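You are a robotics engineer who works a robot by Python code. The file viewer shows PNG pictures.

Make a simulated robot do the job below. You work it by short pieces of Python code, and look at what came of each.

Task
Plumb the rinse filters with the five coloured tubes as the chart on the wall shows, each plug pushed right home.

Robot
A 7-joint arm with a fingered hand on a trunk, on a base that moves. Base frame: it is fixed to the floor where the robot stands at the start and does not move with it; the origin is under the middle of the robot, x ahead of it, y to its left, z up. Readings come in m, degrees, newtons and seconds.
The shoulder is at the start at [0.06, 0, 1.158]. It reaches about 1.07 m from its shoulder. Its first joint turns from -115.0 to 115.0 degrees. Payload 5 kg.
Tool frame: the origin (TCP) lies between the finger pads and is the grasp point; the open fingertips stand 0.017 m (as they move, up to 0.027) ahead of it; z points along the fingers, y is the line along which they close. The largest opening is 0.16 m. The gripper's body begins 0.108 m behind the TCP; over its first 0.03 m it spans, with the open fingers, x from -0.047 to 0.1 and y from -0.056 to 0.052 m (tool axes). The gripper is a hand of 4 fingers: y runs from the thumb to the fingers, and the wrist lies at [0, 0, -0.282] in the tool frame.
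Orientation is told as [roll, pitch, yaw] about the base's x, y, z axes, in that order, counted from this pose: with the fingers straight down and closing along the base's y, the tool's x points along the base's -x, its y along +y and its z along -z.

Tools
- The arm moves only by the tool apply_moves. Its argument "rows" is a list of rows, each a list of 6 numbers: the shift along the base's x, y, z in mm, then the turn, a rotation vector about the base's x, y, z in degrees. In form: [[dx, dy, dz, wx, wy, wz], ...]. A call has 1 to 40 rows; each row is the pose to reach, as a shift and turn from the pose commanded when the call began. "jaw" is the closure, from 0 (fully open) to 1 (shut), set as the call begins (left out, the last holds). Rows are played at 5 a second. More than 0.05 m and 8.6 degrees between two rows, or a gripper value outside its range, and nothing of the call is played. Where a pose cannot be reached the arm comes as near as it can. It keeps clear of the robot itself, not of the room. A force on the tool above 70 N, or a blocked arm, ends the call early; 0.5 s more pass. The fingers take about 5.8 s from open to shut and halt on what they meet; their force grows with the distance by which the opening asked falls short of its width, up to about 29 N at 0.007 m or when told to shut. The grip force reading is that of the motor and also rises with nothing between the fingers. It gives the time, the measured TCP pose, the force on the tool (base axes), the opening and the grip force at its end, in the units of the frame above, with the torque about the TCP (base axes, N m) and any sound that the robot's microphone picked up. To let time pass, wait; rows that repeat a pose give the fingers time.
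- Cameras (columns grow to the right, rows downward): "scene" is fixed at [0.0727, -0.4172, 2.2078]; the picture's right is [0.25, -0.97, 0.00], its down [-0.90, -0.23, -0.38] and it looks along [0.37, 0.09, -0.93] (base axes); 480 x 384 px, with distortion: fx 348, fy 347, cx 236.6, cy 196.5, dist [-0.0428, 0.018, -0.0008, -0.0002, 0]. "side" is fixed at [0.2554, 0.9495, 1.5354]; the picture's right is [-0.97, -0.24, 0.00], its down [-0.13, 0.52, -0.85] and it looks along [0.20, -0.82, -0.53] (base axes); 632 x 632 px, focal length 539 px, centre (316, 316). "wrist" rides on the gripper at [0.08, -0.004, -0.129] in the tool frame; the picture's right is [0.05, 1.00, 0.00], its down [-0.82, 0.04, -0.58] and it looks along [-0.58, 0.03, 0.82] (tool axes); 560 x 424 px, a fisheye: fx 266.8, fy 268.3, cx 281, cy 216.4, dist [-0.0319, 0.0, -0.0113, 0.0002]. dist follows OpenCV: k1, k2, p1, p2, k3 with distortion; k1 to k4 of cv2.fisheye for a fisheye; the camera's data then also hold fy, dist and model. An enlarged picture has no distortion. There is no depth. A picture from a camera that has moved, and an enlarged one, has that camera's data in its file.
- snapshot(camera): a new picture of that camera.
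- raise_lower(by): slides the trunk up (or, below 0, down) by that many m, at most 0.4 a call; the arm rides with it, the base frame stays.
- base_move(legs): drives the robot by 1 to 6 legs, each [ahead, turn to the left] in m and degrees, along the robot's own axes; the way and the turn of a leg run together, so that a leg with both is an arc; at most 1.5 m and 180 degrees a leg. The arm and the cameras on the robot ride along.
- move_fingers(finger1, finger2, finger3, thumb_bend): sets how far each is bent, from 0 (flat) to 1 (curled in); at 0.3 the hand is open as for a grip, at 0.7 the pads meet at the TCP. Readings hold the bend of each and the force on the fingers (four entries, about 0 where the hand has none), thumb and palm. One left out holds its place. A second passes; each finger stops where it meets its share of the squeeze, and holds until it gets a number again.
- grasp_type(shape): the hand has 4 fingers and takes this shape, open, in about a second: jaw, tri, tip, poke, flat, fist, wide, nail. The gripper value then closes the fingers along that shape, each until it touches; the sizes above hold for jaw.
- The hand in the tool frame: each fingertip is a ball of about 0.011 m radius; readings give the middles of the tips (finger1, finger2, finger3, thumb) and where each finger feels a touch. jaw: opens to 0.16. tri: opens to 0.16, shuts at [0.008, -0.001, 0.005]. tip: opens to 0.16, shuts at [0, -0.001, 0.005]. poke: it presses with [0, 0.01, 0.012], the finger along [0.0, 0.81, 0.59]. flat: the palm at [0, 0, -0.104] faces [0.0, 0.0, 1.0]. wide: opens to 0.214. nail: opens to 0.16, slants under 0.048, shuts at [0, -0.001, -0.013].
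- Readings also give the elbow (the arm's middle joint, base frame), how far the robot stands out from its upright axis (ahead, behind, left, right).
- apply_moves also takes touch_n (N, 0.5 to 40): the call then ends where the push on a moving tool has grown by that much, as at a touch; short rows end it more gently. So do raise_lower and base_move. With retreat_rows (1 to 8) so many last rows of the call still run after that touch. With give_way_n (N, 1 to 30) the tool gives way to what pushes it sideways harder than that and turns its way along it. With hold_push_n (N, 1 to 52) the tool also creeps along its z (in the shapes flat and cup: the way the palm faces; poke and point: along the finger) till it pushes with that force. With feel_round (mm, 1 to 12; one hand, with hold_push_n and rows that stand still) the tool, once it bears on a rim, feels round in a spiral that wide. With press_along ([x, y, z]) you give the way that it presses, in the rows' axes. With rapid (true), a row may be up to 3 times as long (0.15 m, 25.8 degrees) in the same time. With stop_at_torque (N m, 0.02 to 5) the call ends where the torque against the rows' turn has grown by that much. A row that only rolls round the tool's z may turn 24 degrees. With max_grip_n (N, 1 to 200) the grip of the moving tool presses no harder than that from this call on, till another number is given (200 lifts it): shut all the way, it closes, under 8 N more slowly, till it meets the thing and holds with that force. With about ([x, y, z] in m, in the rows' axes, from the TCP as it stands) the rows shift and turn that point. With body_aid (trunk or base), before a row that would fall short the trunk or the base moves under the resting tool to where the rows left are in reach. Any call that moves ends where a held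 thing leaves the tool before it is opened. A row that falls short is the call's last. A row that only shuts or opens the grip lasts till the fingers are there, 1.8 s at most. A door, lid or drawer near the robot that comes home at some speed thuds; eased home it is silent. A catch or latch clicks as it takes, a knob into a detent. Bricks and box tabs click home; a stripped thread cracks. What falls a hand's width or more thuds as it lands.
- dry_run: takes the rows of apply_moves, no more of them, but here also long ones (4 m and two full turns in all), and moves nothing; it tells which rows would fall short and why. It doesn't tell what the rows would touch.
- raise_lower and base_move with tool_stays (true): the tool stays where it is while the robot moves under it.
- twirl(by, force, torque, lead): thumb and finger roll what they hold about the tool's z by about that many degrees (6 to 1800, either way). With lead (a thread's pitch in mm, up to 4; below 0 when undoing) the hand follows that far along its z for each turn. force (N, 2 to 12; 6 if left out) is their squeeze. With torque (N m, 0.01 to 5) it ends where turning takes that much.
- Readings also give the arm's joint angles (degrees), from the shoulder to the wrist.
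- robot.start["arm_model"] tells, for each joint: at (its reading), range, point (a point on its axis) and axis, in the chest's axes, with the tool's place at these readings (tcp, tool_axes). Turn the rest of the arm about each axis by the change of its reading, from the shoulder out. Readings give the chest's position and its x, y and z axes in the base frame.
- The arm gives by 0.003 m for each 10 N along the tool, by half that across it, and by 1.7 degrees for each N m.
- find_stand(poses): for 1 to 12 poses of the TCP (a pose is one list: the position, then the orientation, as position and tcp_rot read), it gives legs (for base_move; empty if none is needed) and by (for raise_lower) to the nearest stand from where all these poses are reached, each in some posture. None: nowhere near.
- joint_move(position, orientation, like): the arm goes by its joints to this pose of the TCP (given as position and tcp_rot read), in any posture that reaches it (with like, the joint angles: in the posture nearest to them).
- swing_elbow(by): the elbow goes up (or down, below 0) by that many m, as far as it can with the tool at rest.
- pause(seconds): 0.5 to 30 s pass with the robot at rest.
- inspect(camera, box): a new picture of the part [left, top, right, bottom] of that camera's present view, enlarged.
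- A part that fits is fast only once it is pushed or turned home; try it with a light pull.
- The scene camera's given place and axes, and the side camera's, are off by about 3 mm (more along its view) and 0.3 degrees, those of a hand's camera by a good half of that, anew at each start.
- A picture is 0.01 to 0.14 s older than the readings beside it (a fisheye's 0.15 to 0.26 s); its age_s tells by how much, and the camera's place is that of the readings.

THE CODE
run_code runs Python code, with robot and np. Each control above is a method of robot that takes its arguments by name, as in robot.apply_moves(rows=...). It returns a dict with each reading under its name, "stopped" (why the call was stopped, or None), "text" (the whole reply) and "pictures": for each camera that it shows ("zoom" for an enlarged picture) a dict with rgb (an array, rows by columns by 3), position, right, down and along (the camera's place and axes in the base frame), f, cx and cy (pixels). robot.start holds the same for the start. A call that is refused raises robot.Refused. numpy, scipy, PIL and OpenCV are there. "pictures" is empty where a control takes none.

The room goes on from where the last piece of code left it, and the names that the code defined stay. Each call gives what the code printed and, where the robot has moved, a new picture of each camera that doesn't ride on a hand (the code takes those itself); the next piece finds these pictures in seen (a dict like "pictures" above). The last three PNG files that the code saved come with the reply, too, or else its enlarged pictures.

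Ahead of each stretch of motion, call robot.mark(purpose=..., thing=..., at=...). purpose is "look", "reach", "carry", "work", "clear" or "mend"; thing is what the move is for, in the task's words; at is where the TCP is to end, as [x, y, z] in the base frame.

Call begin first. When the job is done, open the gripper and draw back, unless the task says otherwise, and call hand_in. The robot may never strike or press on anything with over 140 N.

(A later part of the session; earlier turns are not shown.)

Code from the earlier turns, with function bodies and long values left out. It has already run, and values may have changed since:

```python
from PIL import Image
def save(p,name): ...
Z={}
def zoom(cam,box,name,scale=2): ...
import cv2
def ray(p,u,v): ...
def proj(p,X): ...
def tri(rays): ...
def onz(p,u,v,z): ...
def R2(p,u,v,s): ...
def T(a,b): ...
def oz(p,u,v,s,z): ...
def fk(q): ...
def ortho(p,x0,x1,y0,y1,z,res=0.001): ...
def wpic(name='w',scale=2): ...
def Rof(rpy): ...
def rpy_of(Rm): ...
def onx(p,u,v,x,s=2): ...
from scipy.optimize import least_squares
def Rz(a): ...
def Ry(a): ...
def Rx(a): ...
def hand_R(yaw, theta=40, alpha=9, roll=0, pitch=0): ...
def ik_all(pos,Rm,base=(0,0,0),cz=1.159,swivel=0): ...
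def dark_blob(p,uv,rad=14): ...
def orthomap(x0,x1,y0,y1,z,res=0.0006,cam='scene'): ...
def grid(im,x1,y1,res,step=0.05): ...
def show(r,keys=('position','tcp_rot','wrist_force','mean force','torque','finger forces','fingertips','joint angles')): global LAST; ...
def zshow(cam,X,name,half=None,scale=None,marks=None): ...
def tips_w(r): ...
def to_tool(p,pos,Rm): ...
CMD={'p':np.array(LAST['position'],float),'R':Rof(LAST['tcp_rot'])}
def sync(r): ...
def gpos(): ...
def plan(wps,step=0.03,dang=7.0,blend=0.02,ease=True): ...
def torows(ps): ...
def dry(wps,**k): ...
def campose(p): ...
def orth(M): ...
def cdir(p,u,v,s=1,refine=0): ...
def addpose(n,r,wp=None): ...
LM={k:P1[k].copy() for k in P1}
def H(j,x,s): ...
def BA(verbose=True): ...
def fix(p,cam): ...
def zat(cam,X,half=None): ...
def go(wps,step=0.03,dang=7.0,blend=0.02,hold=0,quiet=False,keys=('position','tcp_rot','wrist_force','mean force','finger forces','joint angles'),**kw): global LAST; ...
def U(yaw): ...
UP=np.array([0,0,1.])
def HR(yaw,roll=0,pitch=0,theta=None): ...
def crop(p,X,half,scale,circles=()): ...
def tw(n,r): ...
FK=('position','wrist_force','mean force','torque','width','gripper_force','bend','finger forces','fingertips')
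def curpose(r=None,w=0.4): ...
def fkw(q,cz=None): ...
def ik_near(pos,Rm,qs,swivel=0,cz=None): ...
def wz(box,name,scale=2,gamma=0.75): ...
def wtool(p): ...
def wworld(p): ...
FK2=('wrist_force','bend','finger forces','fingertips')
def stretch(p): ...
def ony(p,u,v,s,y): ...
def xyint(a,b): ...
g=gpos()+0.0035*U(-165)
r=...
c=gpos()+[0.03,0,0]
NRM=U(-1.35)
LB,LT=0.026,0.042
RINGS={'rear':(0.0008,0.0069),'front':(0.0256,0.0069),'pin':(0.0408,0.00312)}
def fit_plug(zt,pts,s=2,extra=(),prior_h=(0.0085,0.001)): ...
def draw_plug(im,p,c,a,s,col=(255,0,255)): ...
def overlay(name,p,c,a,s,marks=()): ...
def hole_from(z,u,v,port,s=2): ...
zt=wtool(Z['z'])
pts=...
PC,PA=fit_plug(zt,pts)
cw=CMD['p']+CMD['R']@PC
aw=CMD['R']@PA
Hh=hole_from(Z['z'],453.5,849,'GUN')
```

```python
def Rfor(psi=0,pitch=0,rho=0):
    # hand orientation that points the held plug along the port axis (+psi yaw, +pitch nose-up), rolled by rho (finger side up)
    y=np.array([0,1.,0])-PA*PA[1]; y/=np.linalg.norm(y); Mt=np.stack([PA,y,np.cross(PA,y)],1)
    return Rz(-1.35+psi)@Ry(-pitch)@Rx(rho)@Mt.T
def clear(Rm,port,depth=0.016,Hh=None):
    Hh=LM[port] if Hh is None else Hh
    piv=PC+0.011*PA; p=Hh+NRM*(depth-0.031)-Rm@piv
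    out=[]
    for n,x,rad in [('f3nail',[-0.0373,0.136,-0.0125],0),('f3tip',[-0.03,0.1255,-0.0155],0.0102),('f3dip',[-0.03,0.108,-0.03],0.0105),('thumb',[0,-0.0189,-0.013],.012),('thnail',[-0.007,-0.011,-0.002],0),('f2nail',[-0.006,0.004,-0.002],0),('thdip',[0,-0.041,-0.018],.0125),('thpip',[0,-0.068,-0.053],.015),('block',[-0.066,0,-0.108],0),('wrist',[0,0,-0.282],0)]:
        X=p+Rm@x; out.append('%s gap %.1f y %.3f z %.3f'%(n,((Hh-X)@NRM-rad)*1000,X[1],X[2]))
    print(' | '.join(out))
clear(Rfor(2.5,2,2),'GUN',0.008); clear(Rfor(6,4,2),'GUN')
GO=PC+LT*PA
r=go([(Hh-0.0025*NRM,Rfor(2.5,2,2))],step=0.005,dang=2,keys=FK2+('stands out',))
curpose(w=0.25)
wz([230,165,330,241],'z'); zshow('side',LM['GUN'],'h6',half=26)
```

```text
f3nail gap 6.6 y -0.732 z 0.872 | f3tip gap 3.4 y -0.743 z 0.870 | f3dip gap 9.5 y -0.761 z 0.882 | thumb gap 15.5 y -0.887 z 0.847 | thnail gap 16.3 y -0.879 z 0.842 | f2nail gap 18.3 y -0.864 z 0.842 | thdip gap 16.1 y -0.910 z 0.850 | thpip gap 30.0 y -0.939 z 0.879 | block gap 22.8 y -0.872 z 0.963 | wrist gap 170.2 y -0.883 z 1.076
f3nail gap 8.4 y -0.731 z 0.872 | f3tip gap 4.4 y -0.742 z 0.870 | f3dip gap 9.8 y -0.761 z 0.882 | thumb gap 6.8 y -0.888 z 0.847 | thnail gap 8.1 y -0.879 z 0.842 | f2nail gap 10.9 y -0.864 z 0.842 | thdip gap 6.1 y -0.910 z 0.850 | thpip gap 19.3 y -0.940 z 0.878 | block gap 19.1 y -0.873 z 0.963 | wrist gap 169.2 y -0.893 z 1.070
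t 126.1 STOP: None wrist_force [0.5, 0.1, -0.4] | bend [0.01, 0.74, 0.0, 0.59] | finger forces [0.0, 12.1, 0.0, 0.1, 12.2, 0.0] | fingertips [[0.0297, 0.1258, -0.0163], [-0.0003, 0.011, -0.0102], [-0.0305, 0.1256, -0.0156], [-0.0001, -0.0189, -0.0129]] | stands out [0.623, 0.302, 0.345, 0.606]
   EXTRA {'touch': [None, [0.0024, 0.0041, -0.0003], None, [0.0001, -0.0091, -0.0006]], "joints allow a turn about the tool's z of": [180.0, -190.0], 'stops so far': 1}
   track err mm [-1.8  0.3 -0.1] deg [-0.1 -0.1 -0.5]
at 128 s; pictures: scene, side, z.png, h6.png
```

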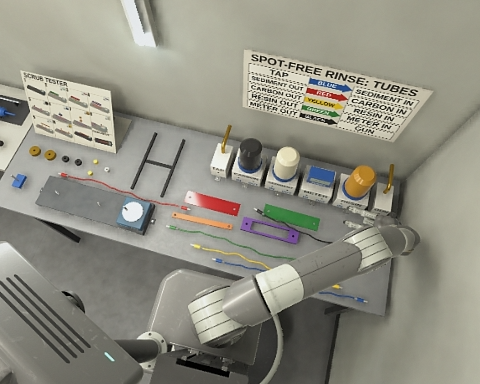

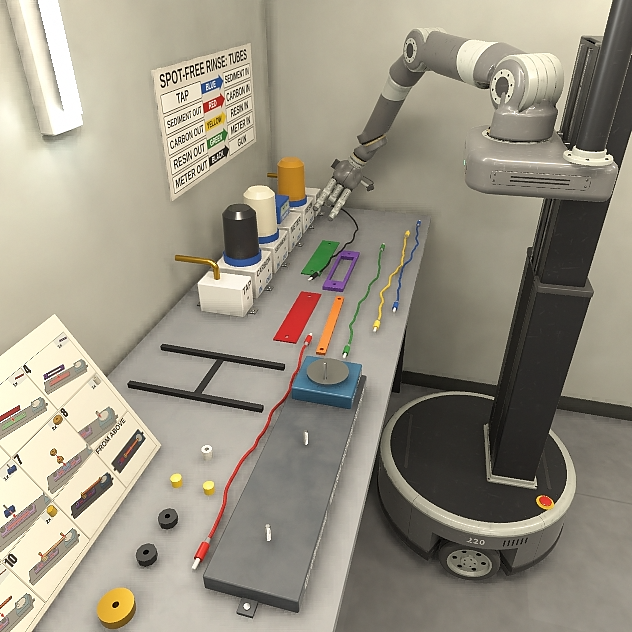

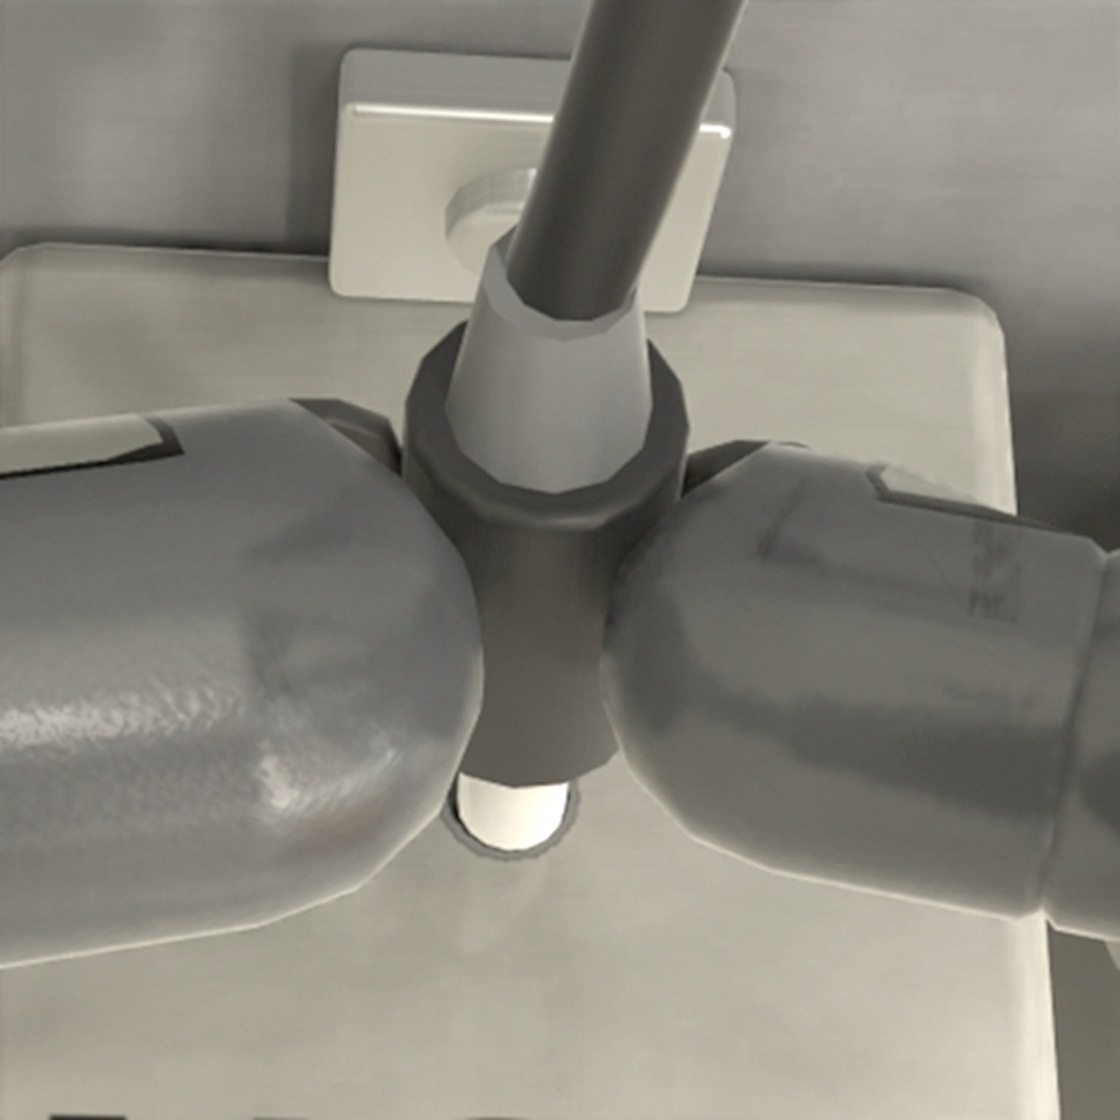

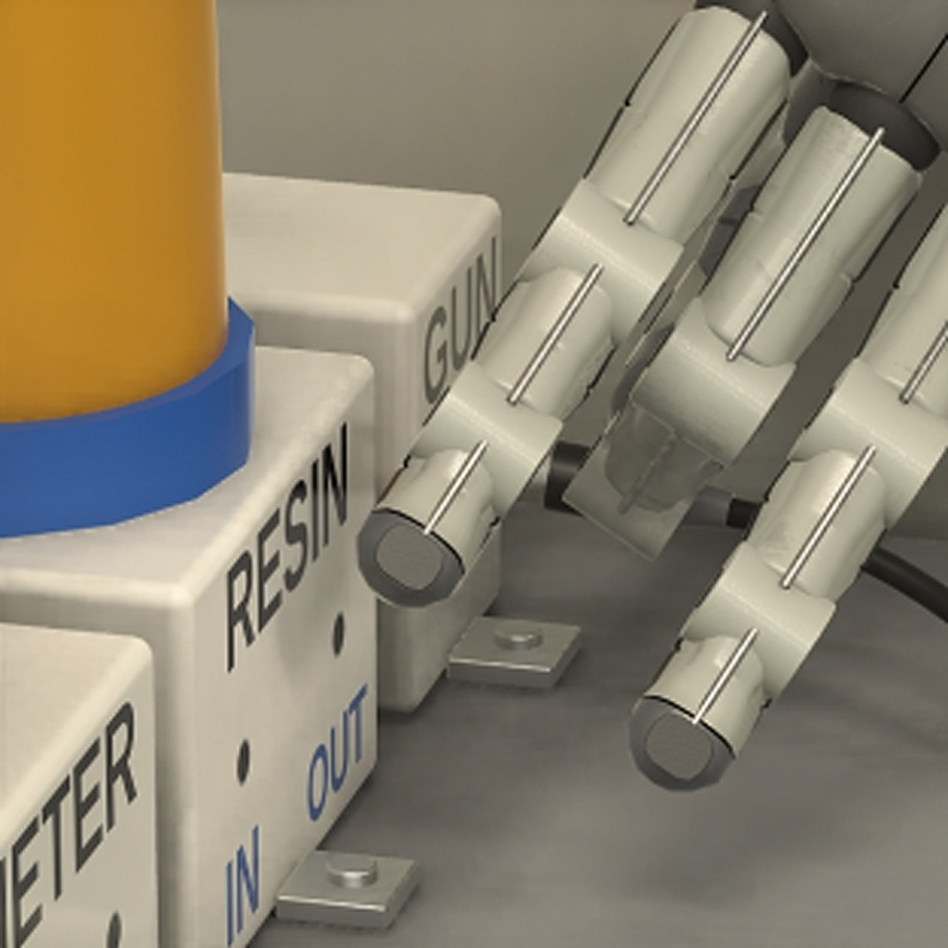

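```python
zt=wtool(Z['z'])
pts={'rear':[(406,402),(422,358),(457,326),(652,342),(681,384),(690,428),(684,470)],'front':[(466,774),(519,787),(572,781),(608,762)],'pin':[(461,810),(472,835),(495,848),(520,851),(548,840),(564,818),(568,795)]}
PC,PA=fit_plug(zt,pts); Hh=hole_from(Z['z'],511,796,'GUN'); GO=PC+LT*PA; print(gpos(),Hh)
robot.mark(purpose='work',thing='black plug into GUN',at=[0.675,-0.872,0.84])
IK=('position','wrist_force','mean force','torque','finger forces')
r=go([(Hh-0.002*NRM-0.0003*UP,Rfor(2.5,2,2))],step=0.003,dang=2.5,keys=IK)
wz([230,165,330,241],'z0')
r=go([(Hh+0.007*NRM-0.0003*UP,None)],step=0.0015,touch_n=3,keys=IK)
print('depth',(gpos()-Hh)@NRM)
wz([230,165,330,241],'z'); zshow('side',LM['GUN'],'h6',half=26)
```

```text
plug rear fwd,left,up mm / yaw,pitch [ -5.9   0.1 -10.4  -0.6  10.8] +- [0.6 0.1 0.3 0.1 0.3] rms 0.63
[ 0.6868 -0.87    0.8435] [ 0.6907 -0.8699  0.8409]
t 128.8 STOP: None position [0.661, -0.8694, 0.8375] | wrist_force [0.2, -0.3, -0.4] | torque [-0.02, -0.01, -0.02] | finger forces [0.1, 12.9, 0.0, 0.0, 12.5, 0.0]
   EXTRA {'touch': [None, [0.0032, 0.0039, -0.0006], None, [0.0008, -0.009, -0.0004]], "joints allow a turn about the tool's z of": [170.0, -200.0], 'stops so far': 1}
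   track err mm [ 1.6 -2.1 -0.7] deg [-0.1 -0.1 -0.4]
t 132.0 STOP: stopped in row 7: the force on the tool changed by as much as was asked; the commanded pose now lies on the row's line, as far along as the tool got position [0.6655, -0.8678, 0.8368] | wrist_force [-1.0, -0.8, -0.2] | torque [0.03, 0.01, -0.02] | finger forces [0.0, 14.0, 0.0, 0.0, 14.1, 0.0]
   EXTRA {'touch': [None, [0.0023, 0.0035, -0.0007], None, [0.001, -0.0087, -0.0013]], "joints allow a turn about the tool's z of": [160.0, -200.0], 'stops so far': 1, 'stopped in row 7': "the force on the tool changed by as much as was asked; the commanded pose now lies on the row's line, as far along as the tool got"}
   track err mm [0. 0. 0.] deg [0. 0. 0.]
depth 0.004057156605060766
at 132 s; pictures: scene, side, z0.png, z.png, h6.png
```

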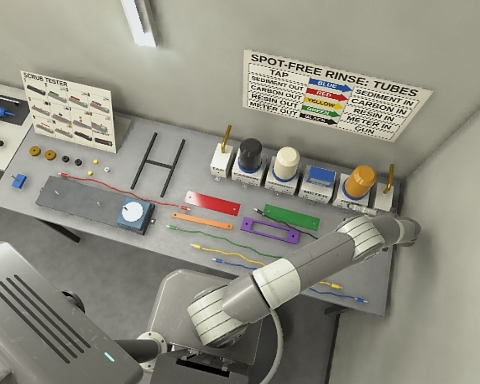

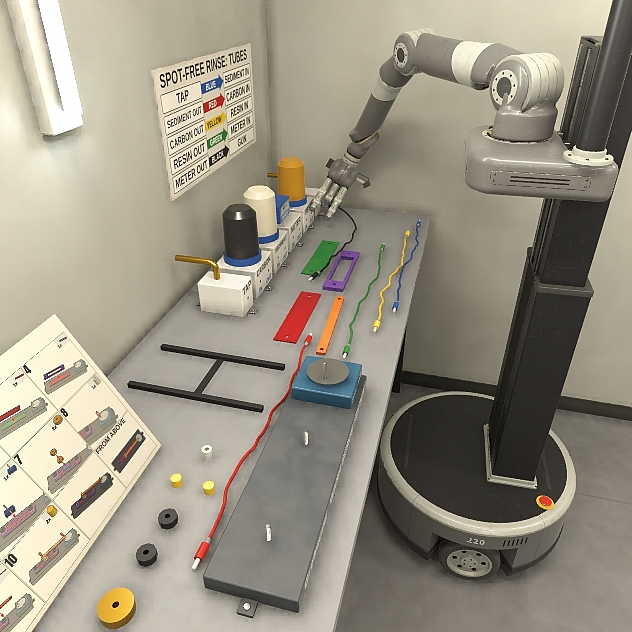

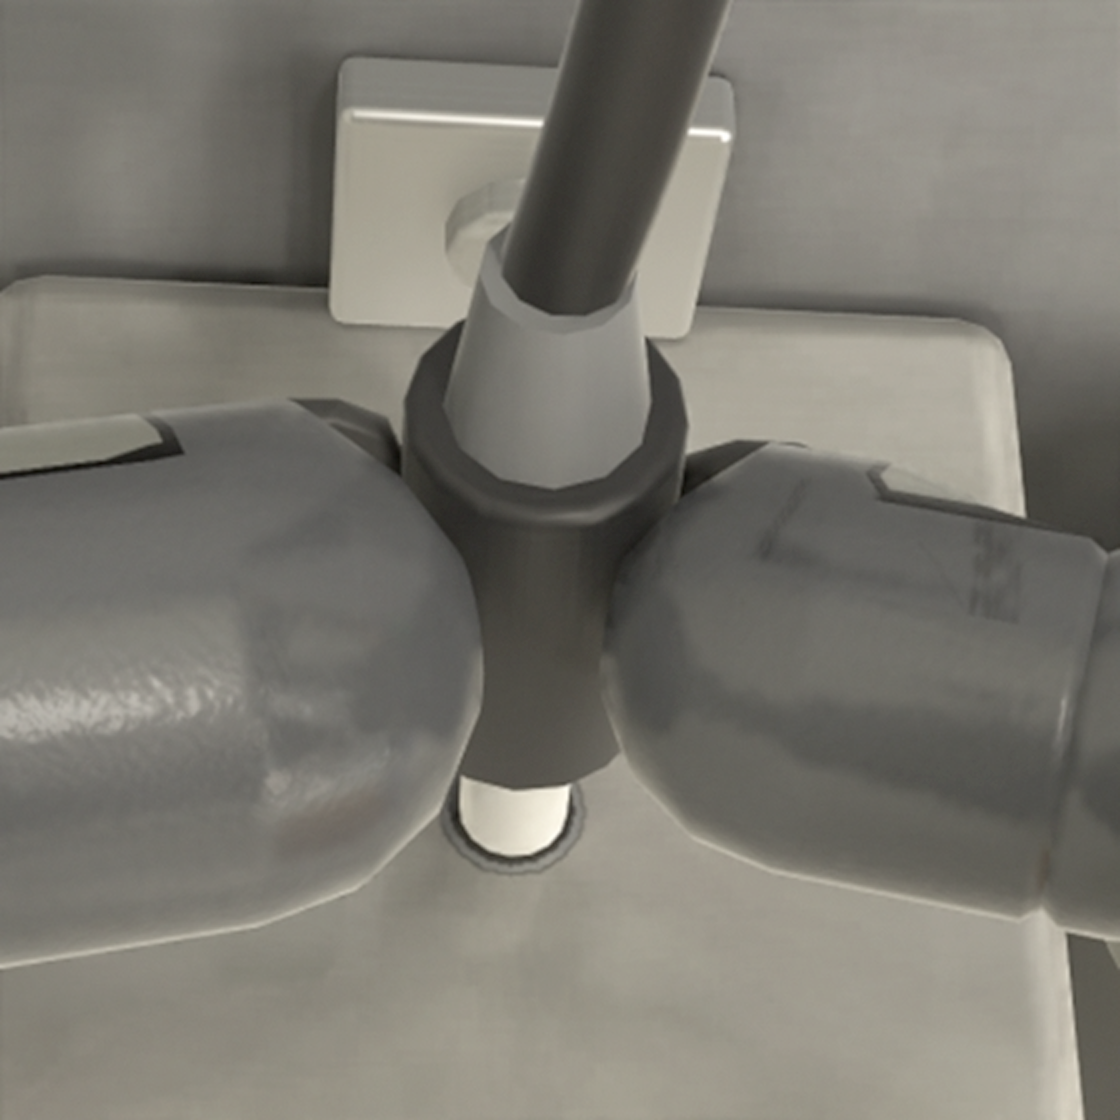

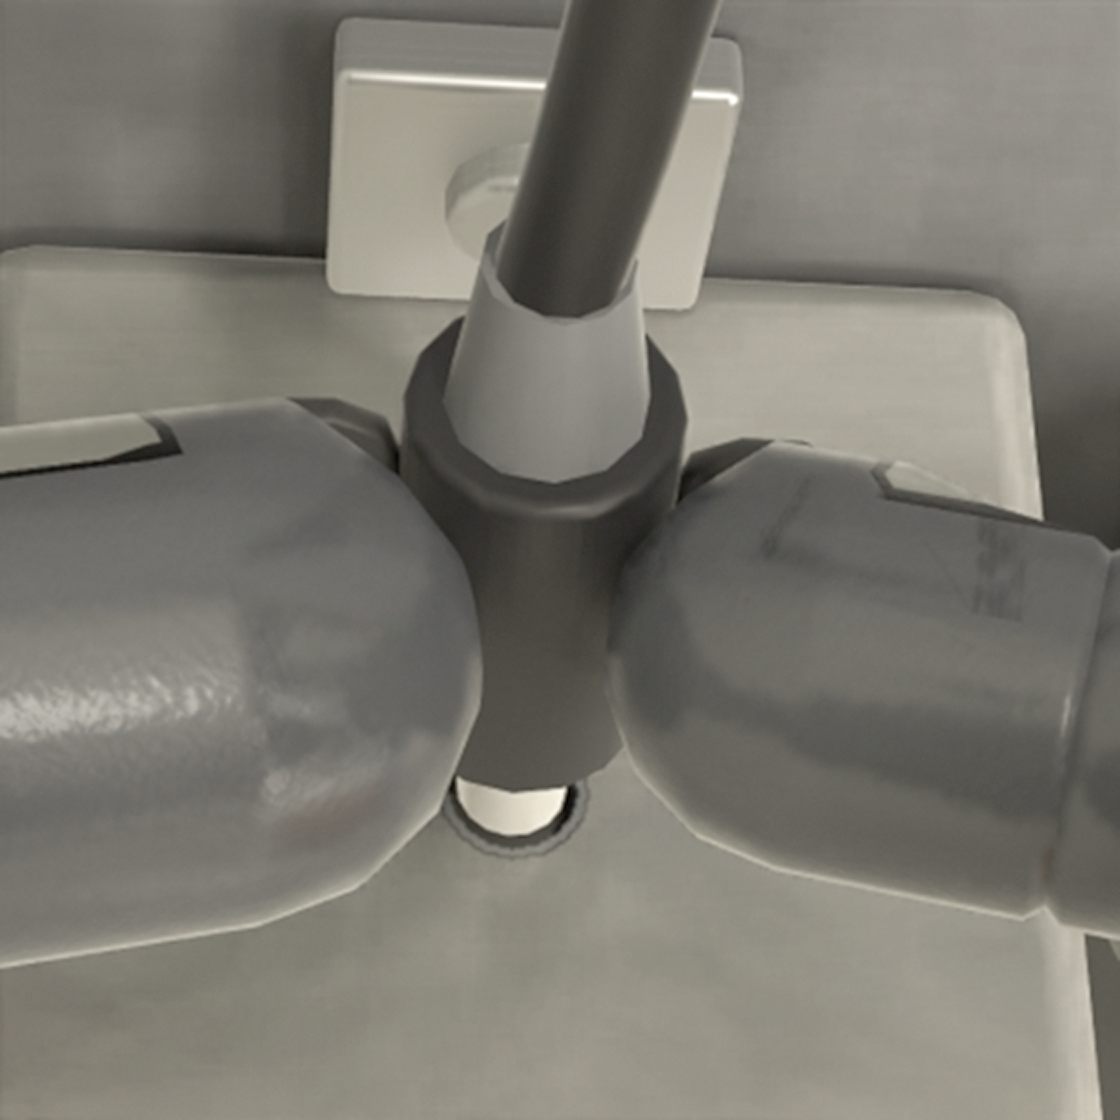

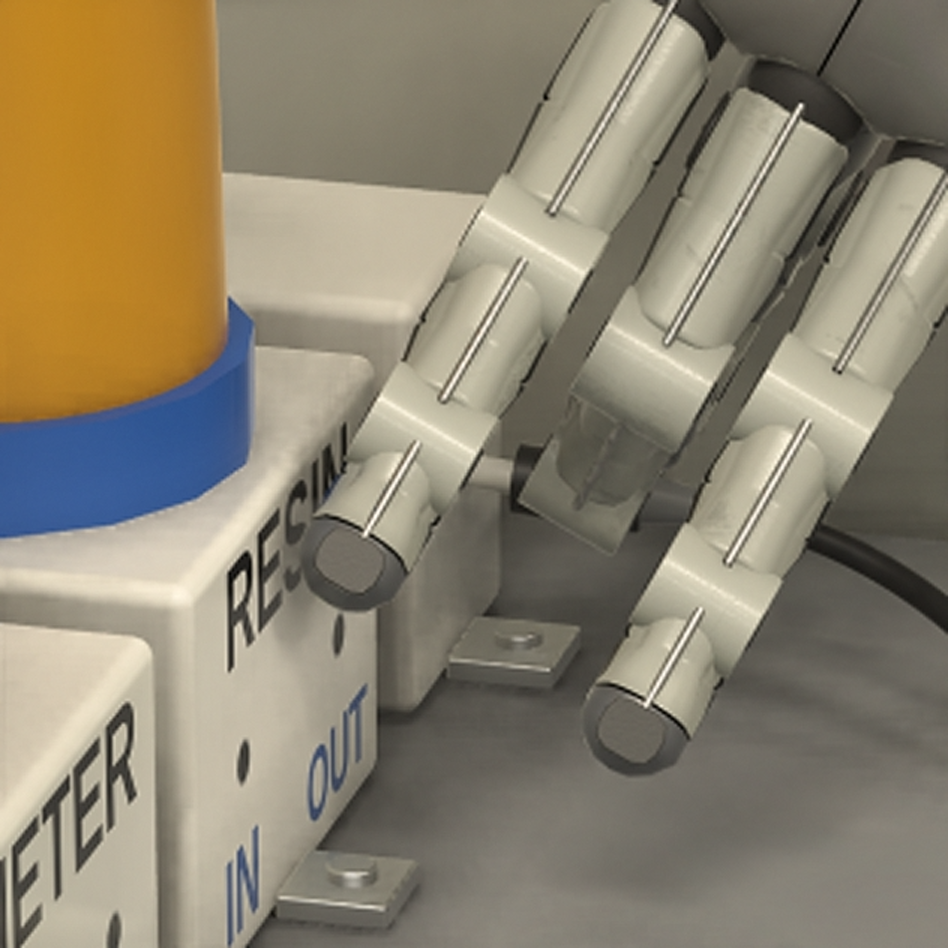

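```python
CMD['R']=Rfor(2.5,2,2); CMD['p']=Hh+0.005*NRM-CMD['R']@GO
def depth(r): return round(float((np.array(r['position'])+Rof(r['tcp_rot'])@(PC+LT*PA)-Hh)@NRM*1000),1)
r=go([(gpos()+0.004*NRM,None)],step=0.001,touch_n=9,hold=2,keys=IK); print('depth',depth(r))
wz([230,165,330,241],'z'); zshow('side',LM['GUN'],'h6',half=26)
```

```text
t 133.8 STOP: None position [0.669, -0.8675, 0.8371] | wrist_force [-3.0, 0.6, -1.2] | mean force [-4.24, 0.22, -0.67] | torque [0.01, -0.01, -0.03] | finger forces [0.0, 14.2, 0.2, 0.1, 13.8, 0.0]
   EXTRA {'touch': [None, [0.0023, 0.0041, -0.001], None, [0.0017, -0.0091, -0.0014]], "joints allow a turn about the tool's z of": [160.0, -200.0], 'stops so far': 1}
   track err mm [-1.4  0.1 -1.4] deg [-0.1  0.1 -0.3]
depth 7.6
at 134 s; pictures: scene, side, z.png, h6.png
```

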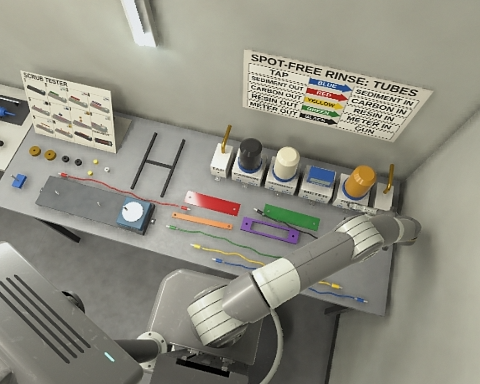

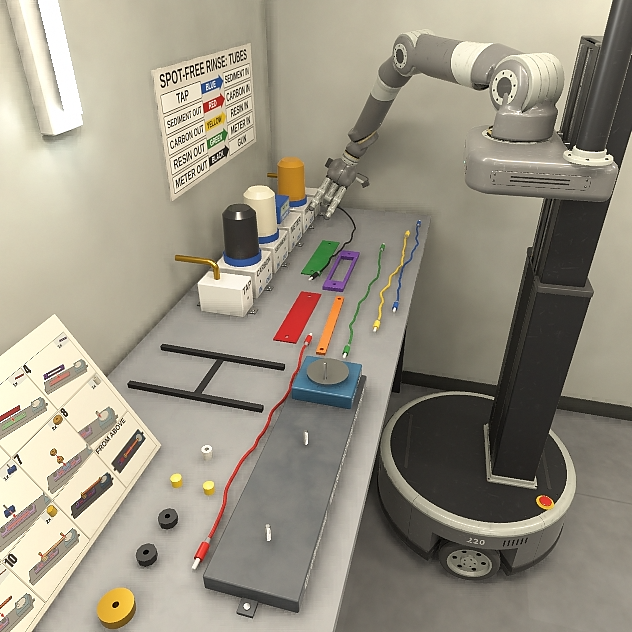

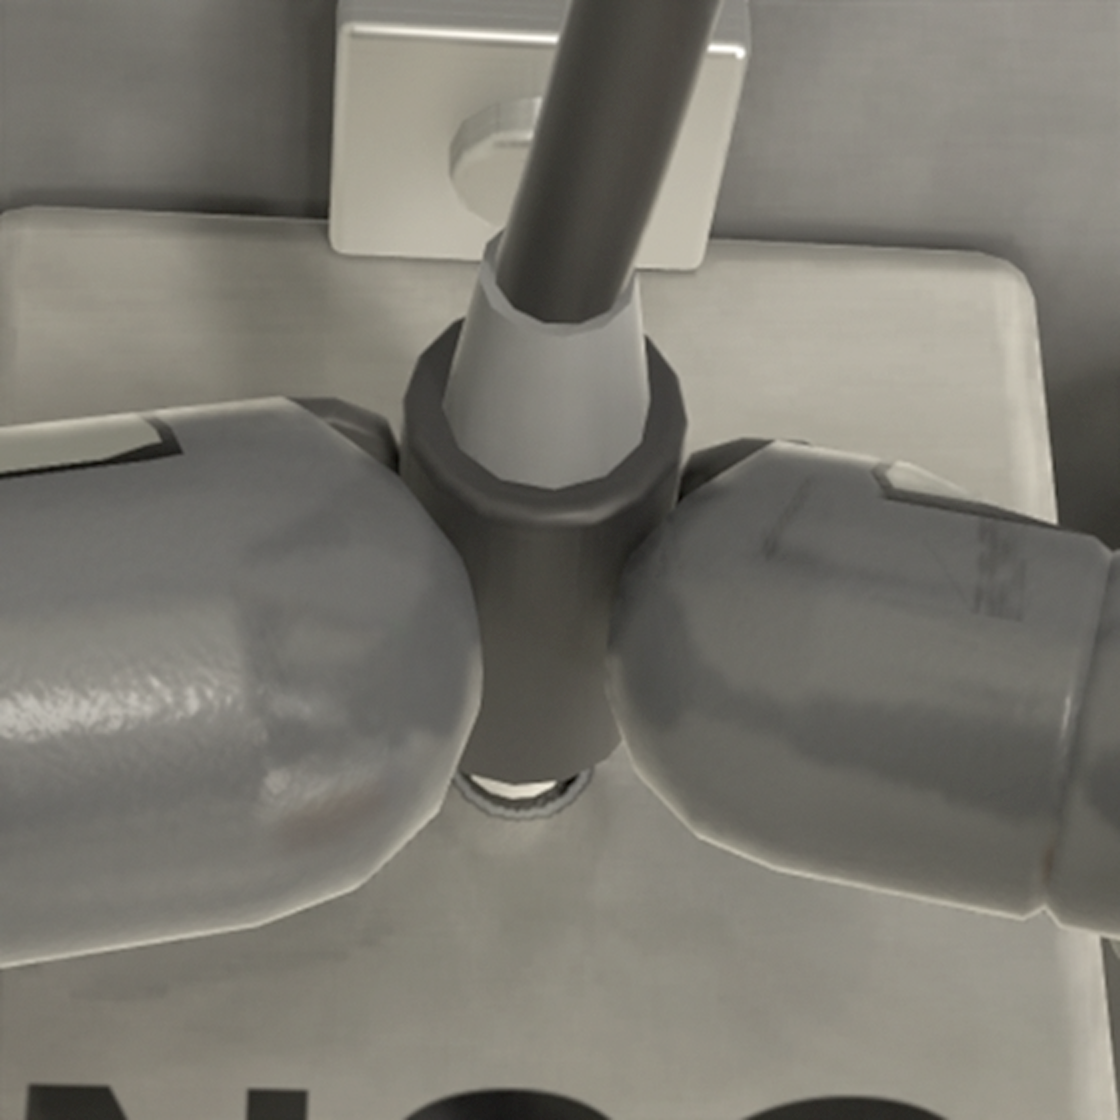

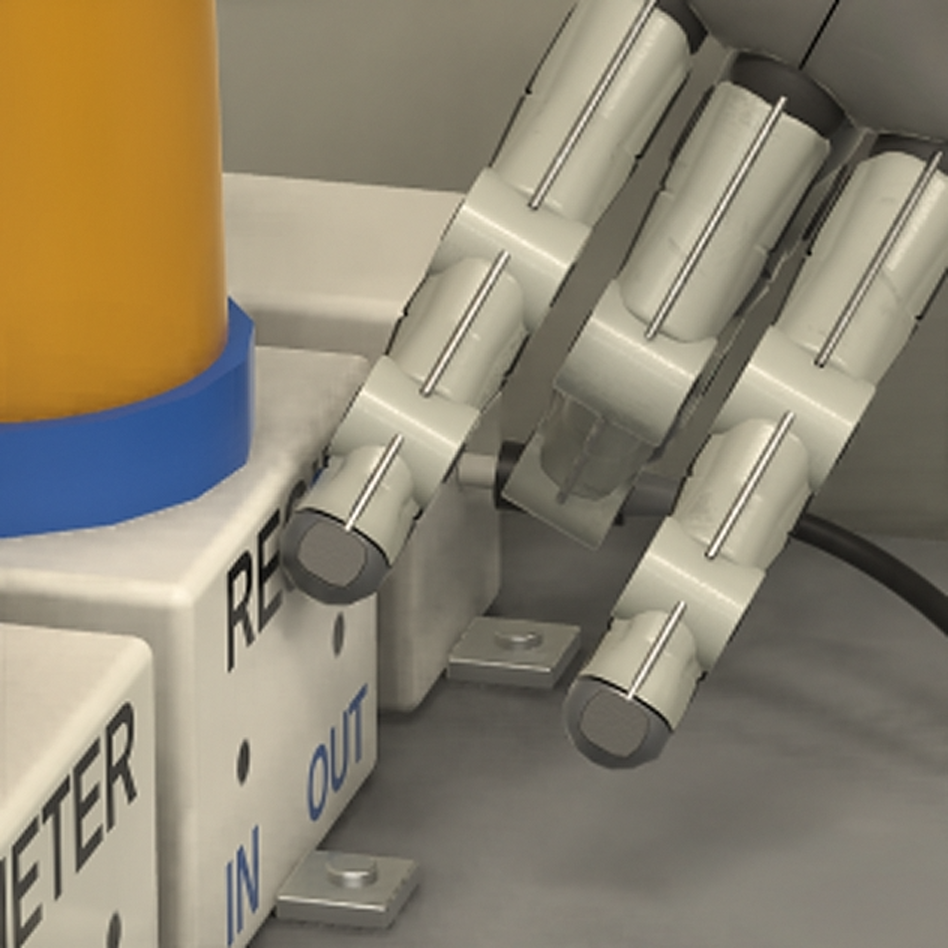

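```python
clear(Rfor(6,9,2),'GUN')
GO=PC+0.011*PA; g=gpos()
r=go([(g+0.002*NRM,Rfor(6,9,2),0.001),(g+0.0105*NRM,None,0.001)],dang=2,touch_n=10,keys=IK); print('depth',depth(r))
wz([230,165,330,241],'z'); zshow('side',LM['GUN'],'h6',half=26)
```

```text
f3nail gap 6.0 y -0.732 z 0.872 | f3tip gap 2.2 y -0.743 z 0.870 | f3dip gap 7.9 y -0.761 z 0.881 | thumb gap 6.3 y -0.888 z 0.846 | thnail gap 7.4 y -0.879 z 0.841 | f2nail gap 10.1 y -0.864 z 0.841 | thdip gap 6.0 y -0.910 z 0.849 | thpip gap 19.7 y -0.940 z 0.878 | block gap 19.1 y -0.873 z 0.962 | wrist gap 170.0 y -0.891 z 1.069
t 137.0 STOP: None position [0.6784, -0.8681, 0.8385] | wrist_force [-4.9, 0.2, -0.8] | torque [0.03, 0.03, -0.04] | finger forces [0.0, 13.3, 0.0, 0.0, 12.8, 0.0]
   EXTRA {'touch': [None, [0.0033, 0.0046, -0.0018], None, [0.0014, -0.0097, -0.0023]], "joints allow a turn about the tool's z of": [170.0, -190.0], 'stops so far': 1}
   track err mm [-2.5 -0.4 -0.2] deg [-0.   0.3 -0.2]
depth 16.5
at 137 s; pictures: scene, side, z.png, h6.png
```

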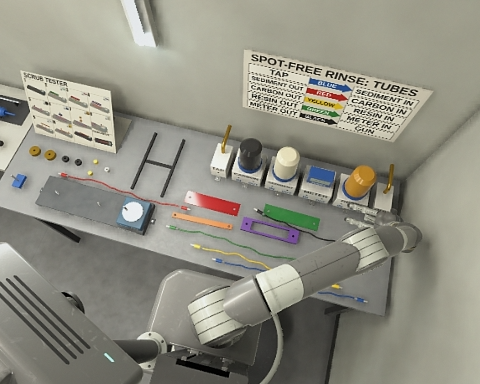

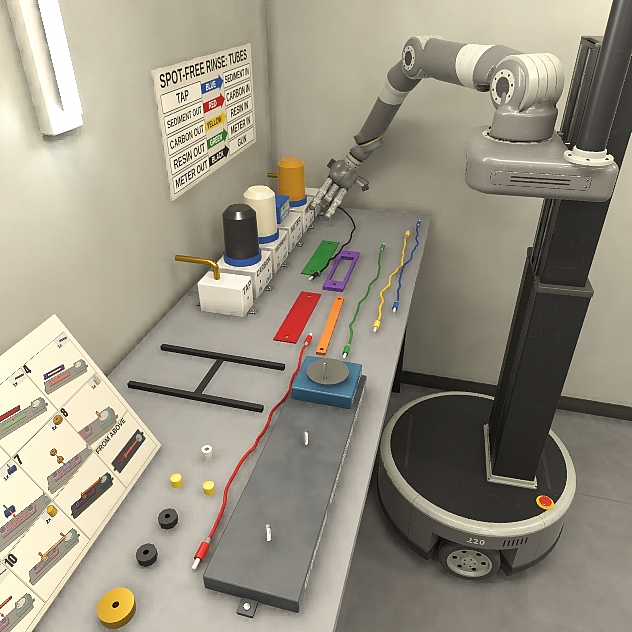

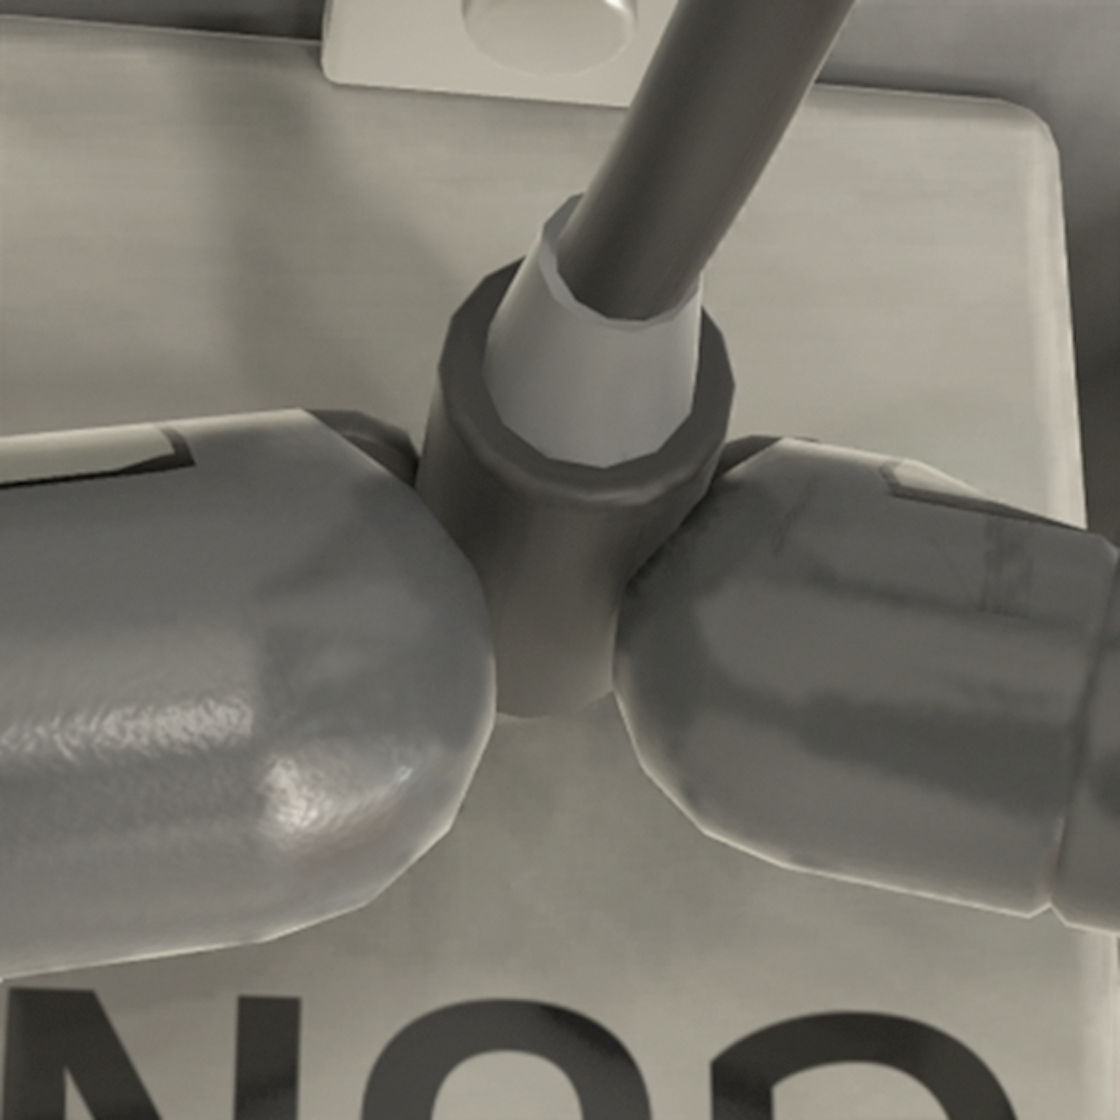

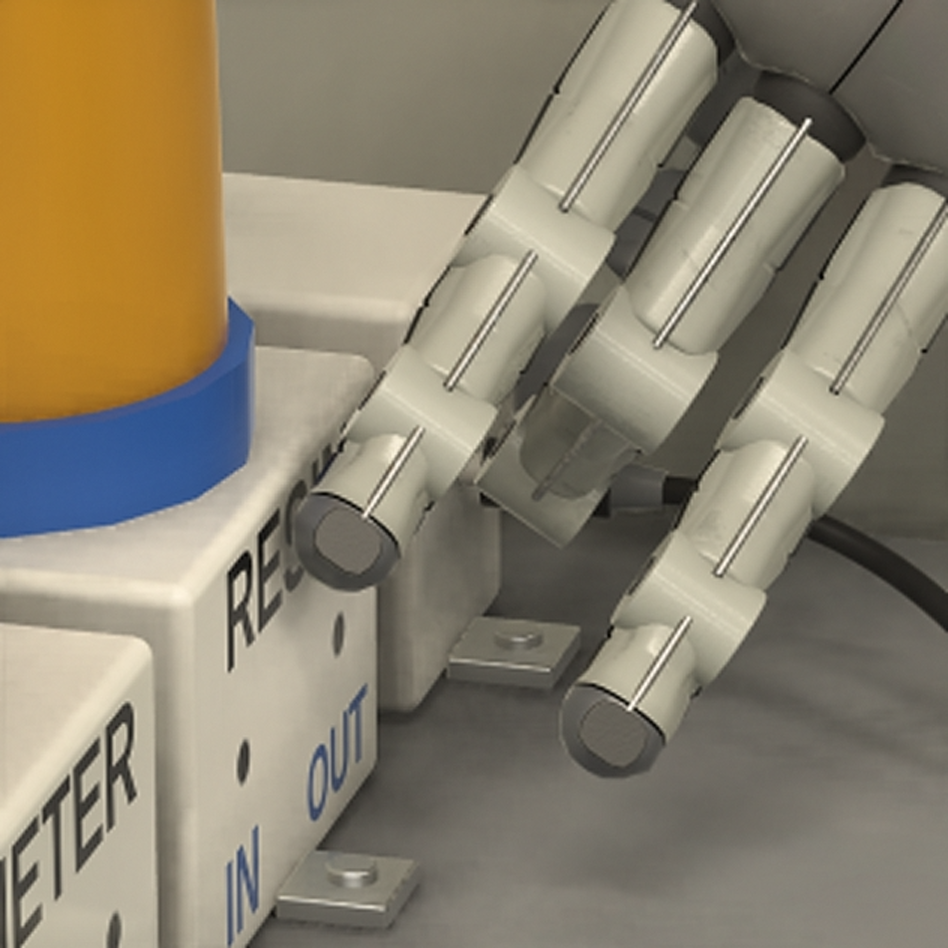

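```python
zt=wtool(Z['z'])
pts={'rear':[(439,365),(454,318),(487,278),(706,310),(724,337),(735,385),(724,440)],'front':[(500,712),(535,718),(575,710),(608,693)]}
PC2,PA2=fit_plug(zt,pts); rw=CMD['p']+CMD['R']@PC2-0.0015*NRM; print('rear',rw,CMD['R']@PA2,'depth',(rw-Hh)@NRM+LT)
GO=np.array([0,-0.0025,-0.0125]); print(gpos())
robot.mark(purpose='work',thing='black plug pressed home in GUN',at=[0.665,-0.872,0.83])
r=go([(gpos()-0.001*NRM,None)],jaw=0.885,hold=1,keys=FK2+('width',))
Rp=hand_R(-1.35+4,38,3)
g=rw-0.010*NRM; g[1]=Hh[1]+(g[0]-Hh[0])*NRM[1]; g[2]=(rw[2]+Hh[2])/2
r=go([(g,Rp)],step=0.006,dang=2,keys=FK2)
curpose(w=0.25)
wz([230,165,330,241],'z'); zshow('side',LM['GUN'],'h6',half=26)
```

```text
plug rear fwd,left,up mm / yaw,pitch [-10.9   1.8 -10.1  -4.8   3.5] +- [0.9 0.1 0.5 0.5 0.7] rms 0.41
rear [ 0.6617 -0.8706  0.8387] [0.9995 0.0132 0.0282] depth 0.013060049466043475
[ 0.6742 -0.8712  0.8489]
t 138.4 STOP: None wrist_force [-0.1, -0.7, 1.0] | bend [0.01, 0.71, 0.0, 0.55] | finger forces [0.0, 0.1, 0.0, 0.0, 0.1, 0.1] | fingertips [[0.03, 0.1247, -0.0144], [-0.0002, 0.02, -0.012], [-0.0294, 0.1248, -0.0149], [-0.0004, -0.0217, -0.0138]] | width 0.0182
   EXTRA {"joints allow a turn about the tool's z of": [170.0, -190.0], 'stops so far': 1}
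   track err mm [ 0.7 -0.5 -0.3] deg [0.  0.2 0. ]
t 139.8 STOP: None wrist_force [0.5, 0.0, -0.6] | bend [0.01, 0.71, 0.01, 0.56] | finger forces [0.0, 0.1, 0.0, 0.1, 0.0, 0.0] | fingertips [[0.03, 0.1247, -0.0144], [-0.0002, 0.02, -0.012], [-0.0294, 0.1248, -0.0149], [-0.0004, -0.0217, -0.0138]]
   EXTRA {"joints allow a turn about the tool's z of": [180.0, -180.0], 'stops so far': 1}
   track err mm [-0.7 -0.  -0.1] deg [-0.1  0.1 -0.1]
at 140 s; pictures: scene, side, z.png, h6.png
```

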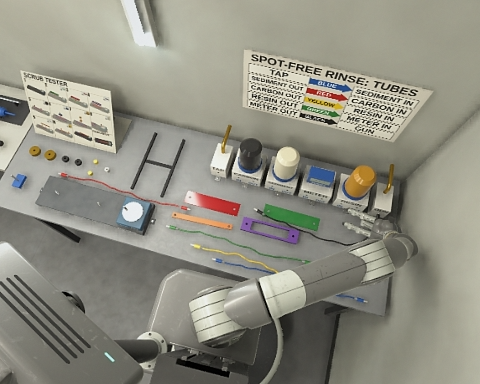

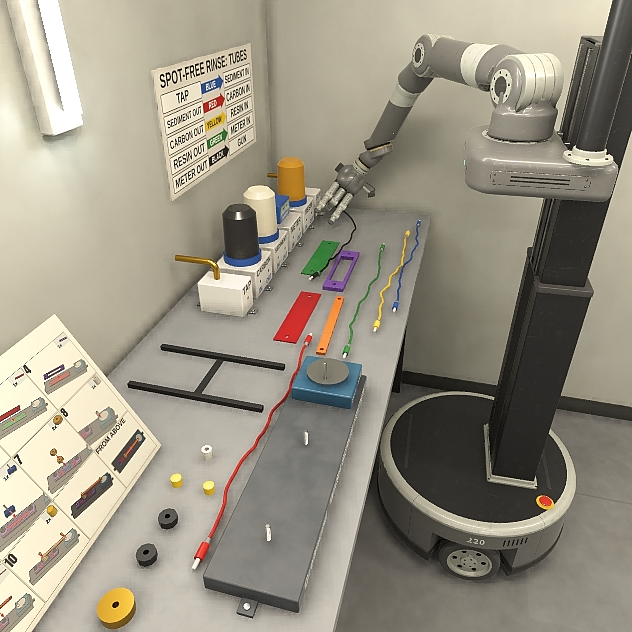

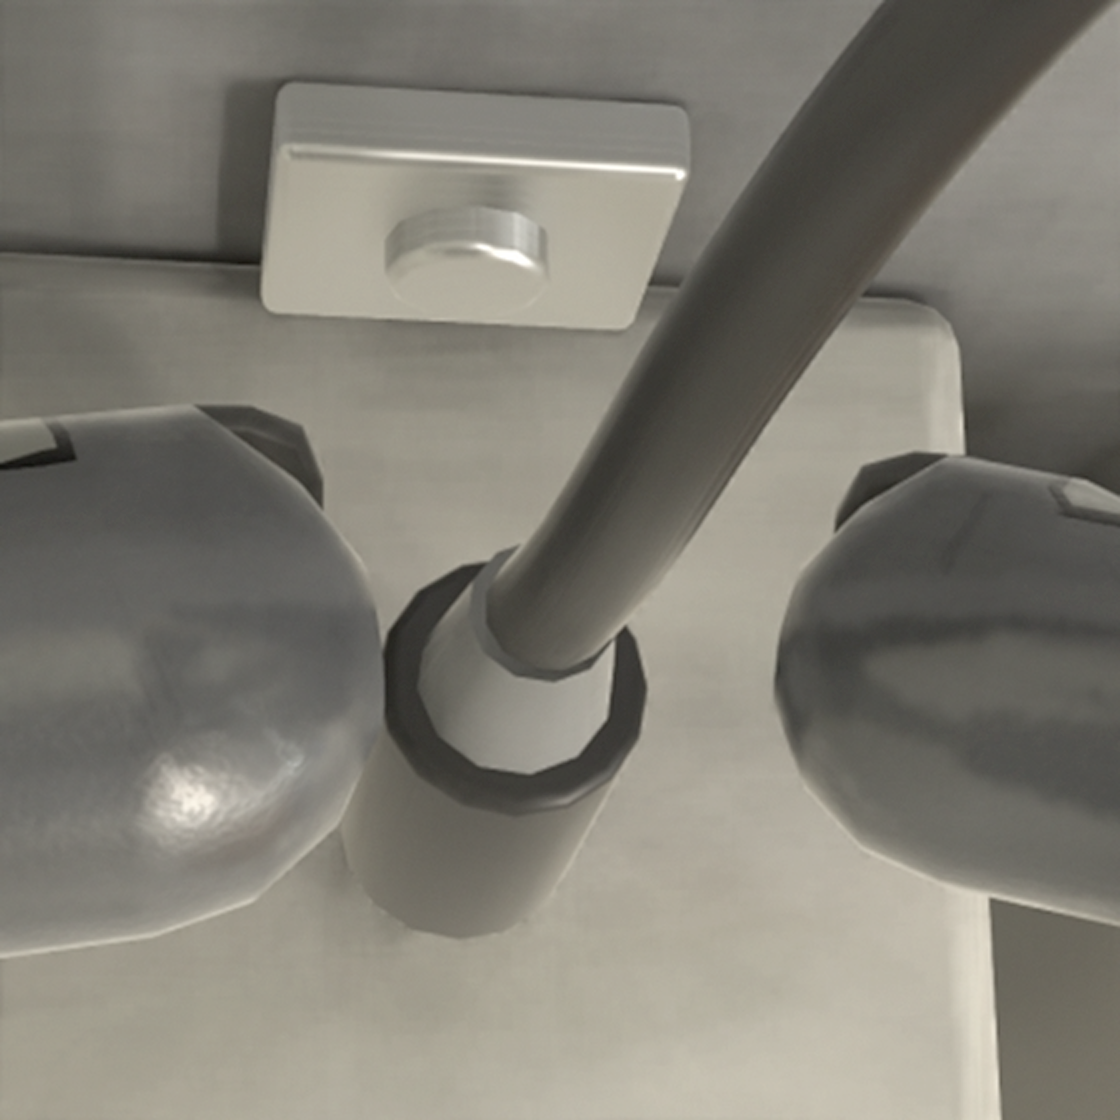

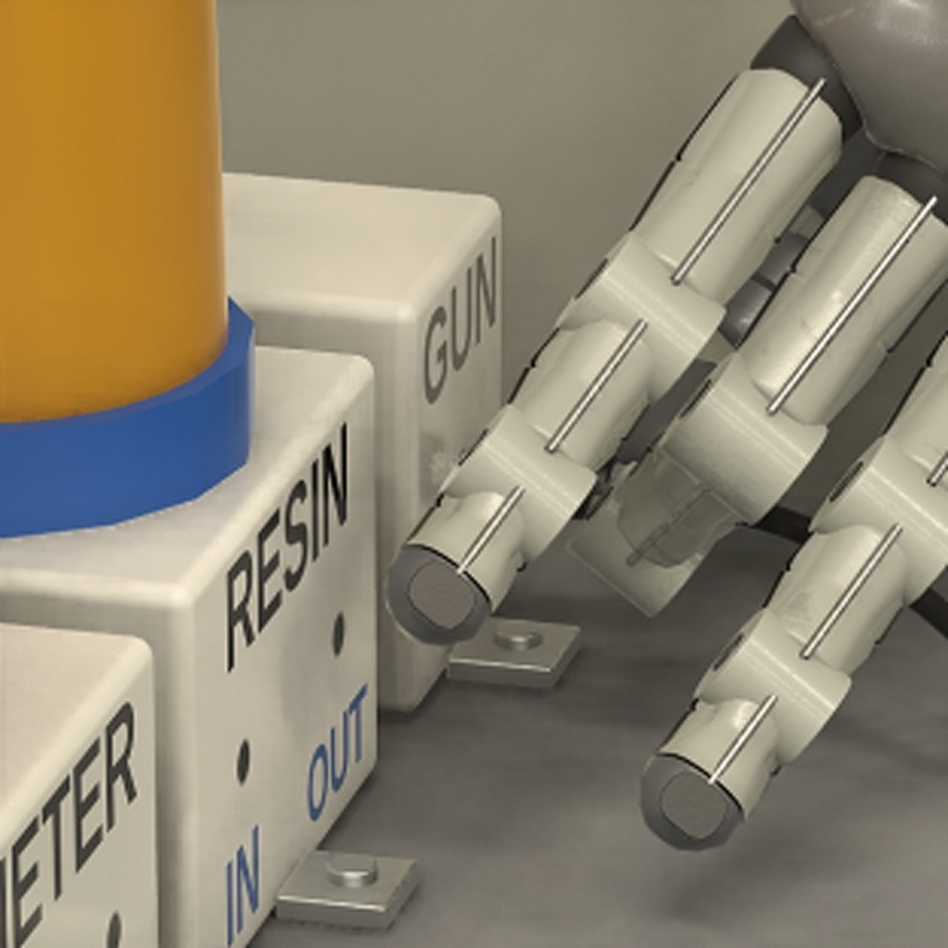

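```python
zt=wtool(Z['z'])
pts={'rear':[(384,690),(388,640),(417,592),(464,566),(632,635),(647,688),(636,745),(395,740)],'front':[(350,866),(380,910),(425,933),(468,938),(515,926),(553,893)]}
PC2,PA2=fit_plug(zt,pts,prior_h=(0,1)); rw=CMD['p']+CMD['R']@PC2; aw=CMD['R']@PA2; print('rear',rw,aw,'depth',(rw-Hh)@NRM+LT)
gap=(onx(zt,385,665,0)+onx(zt,775,680,0))/2; print(gap)
GO=gap.copy()
g=rw-0.0085*aw
r=go([(g,None)],step=0.002,keys=FK2)
r=go([(g,None)],jaw=0.975,max_grip_n=200,hold=2,keys=FK)
wz([230,165,330,241],'z0')
r=go([(g+0.011*NRM,None)],step=0.001,touch_n=18,keys=FK); print(gpos())
wz([230,165,330,241],'z'); zshow('side',LM['GUN'],'h6',half=26)
```

```text
plug rear fwd,left,up mm / yaw,pitch [ 8.  -0.8 -1.6 -6.5  1.3] +- [0.9 0.1 0.3 0.2 0.4] rms 0.49
rear [ 0.6601 -0.8695  0.8378] [ 0.9979 -0.037   0.0524] depth 0.01144042199619659
[ 0.     -0.0008 -0.013 ]
t 140.5 STOP: None wrist_force [-0.4, 0.4, 0.5] | bend [0.01, 0.71, 0.01, 0.56] | finger forces [0.1, 0.0, 0.0, 0.0, 0.0, 0.0] | fingertips [[0.03, 0.1247, -0.0144], [-0.0002, 0.02, -0.012], [-0.0294, 0.1248, -0.0149], [-0.0004, -0.0217, -0.0138]]
   EXTRA {"joints allow a turn about the tool's z of": [180.0, -180.0], 'stops so far': 1}
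   track err mm [-0.5 -0.3 -1. ] deg [ 0.1  0.2 -0. ]
t 142.2 STOP: None position [0.6591, -0.8678, 0.8267] | wrist_force [-1.5, 1.5, 1.1] | mean force [-0.1, 0.33, 0.19] | torque [-0.02, -0.01, 0.01] | width 0.004 | gripper_force 2.2 | bend [0.15, 0.74, 0.14, 0.86] | finger forces [0.0, 2.3, 0.0, 0.0, 2.5, 0.0] | fingertips [[0.0297, 0.1084, -0.0018], [-0.0001, 0.0104, -0.0129], [-0.0301, 0.1103, -0.0029], [0.0007, -0.0153, -0.0147]]
   EXTRA {'touch': [None, [-0.0011, 0.0024, -0.0127], None, [-0.0033, -0.0057, -0.0127]], "joints allow a turn about the tool's z of": [180.0, -180.0], 'stops so far': 1}
   track err mm [-0.4 -0.5 -0.5] deg [-0.   0.2 -0. ]
t 145.3 STOP: None position [0.6626, -0.8689, 0.8262] | wrist_force [-13.3, -0.2, 0.1] | torque [0.04, -0.16, -0.1] | width 0.0055 | gripper_force 5.7 | bend [0.24, 0.74, 0.25, 0.87] | finger forces [0.5, 6.8, 0.0, 0.0, 7.2, 0.0] | fingertips [[0.0303, 0.0977, 0.0032], [-0.0001, 0.0104, -0.0129], [-0.0303, 0.0973, 0.0025], [0.0003, -0.0142, -0.0141]]
   EXTRA {'touch': [[0.0354, 0.0974, 0.0115], [-0.0023, 0.0034, -0.0137], None, [-0.005, -0.0067, -0.0124]], "joints allow a turn about the tool's z of": [180.0, -180.0], 'stops so far': 1}
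   track err mm [-7.9 -1.4 -1. ] deg [ 0.1  0.1 -0.2]
[ 0.6627 -0.8694  0.8374]
at 145 s; pictures: scene, side, z0.png, z.png, h6.png
```

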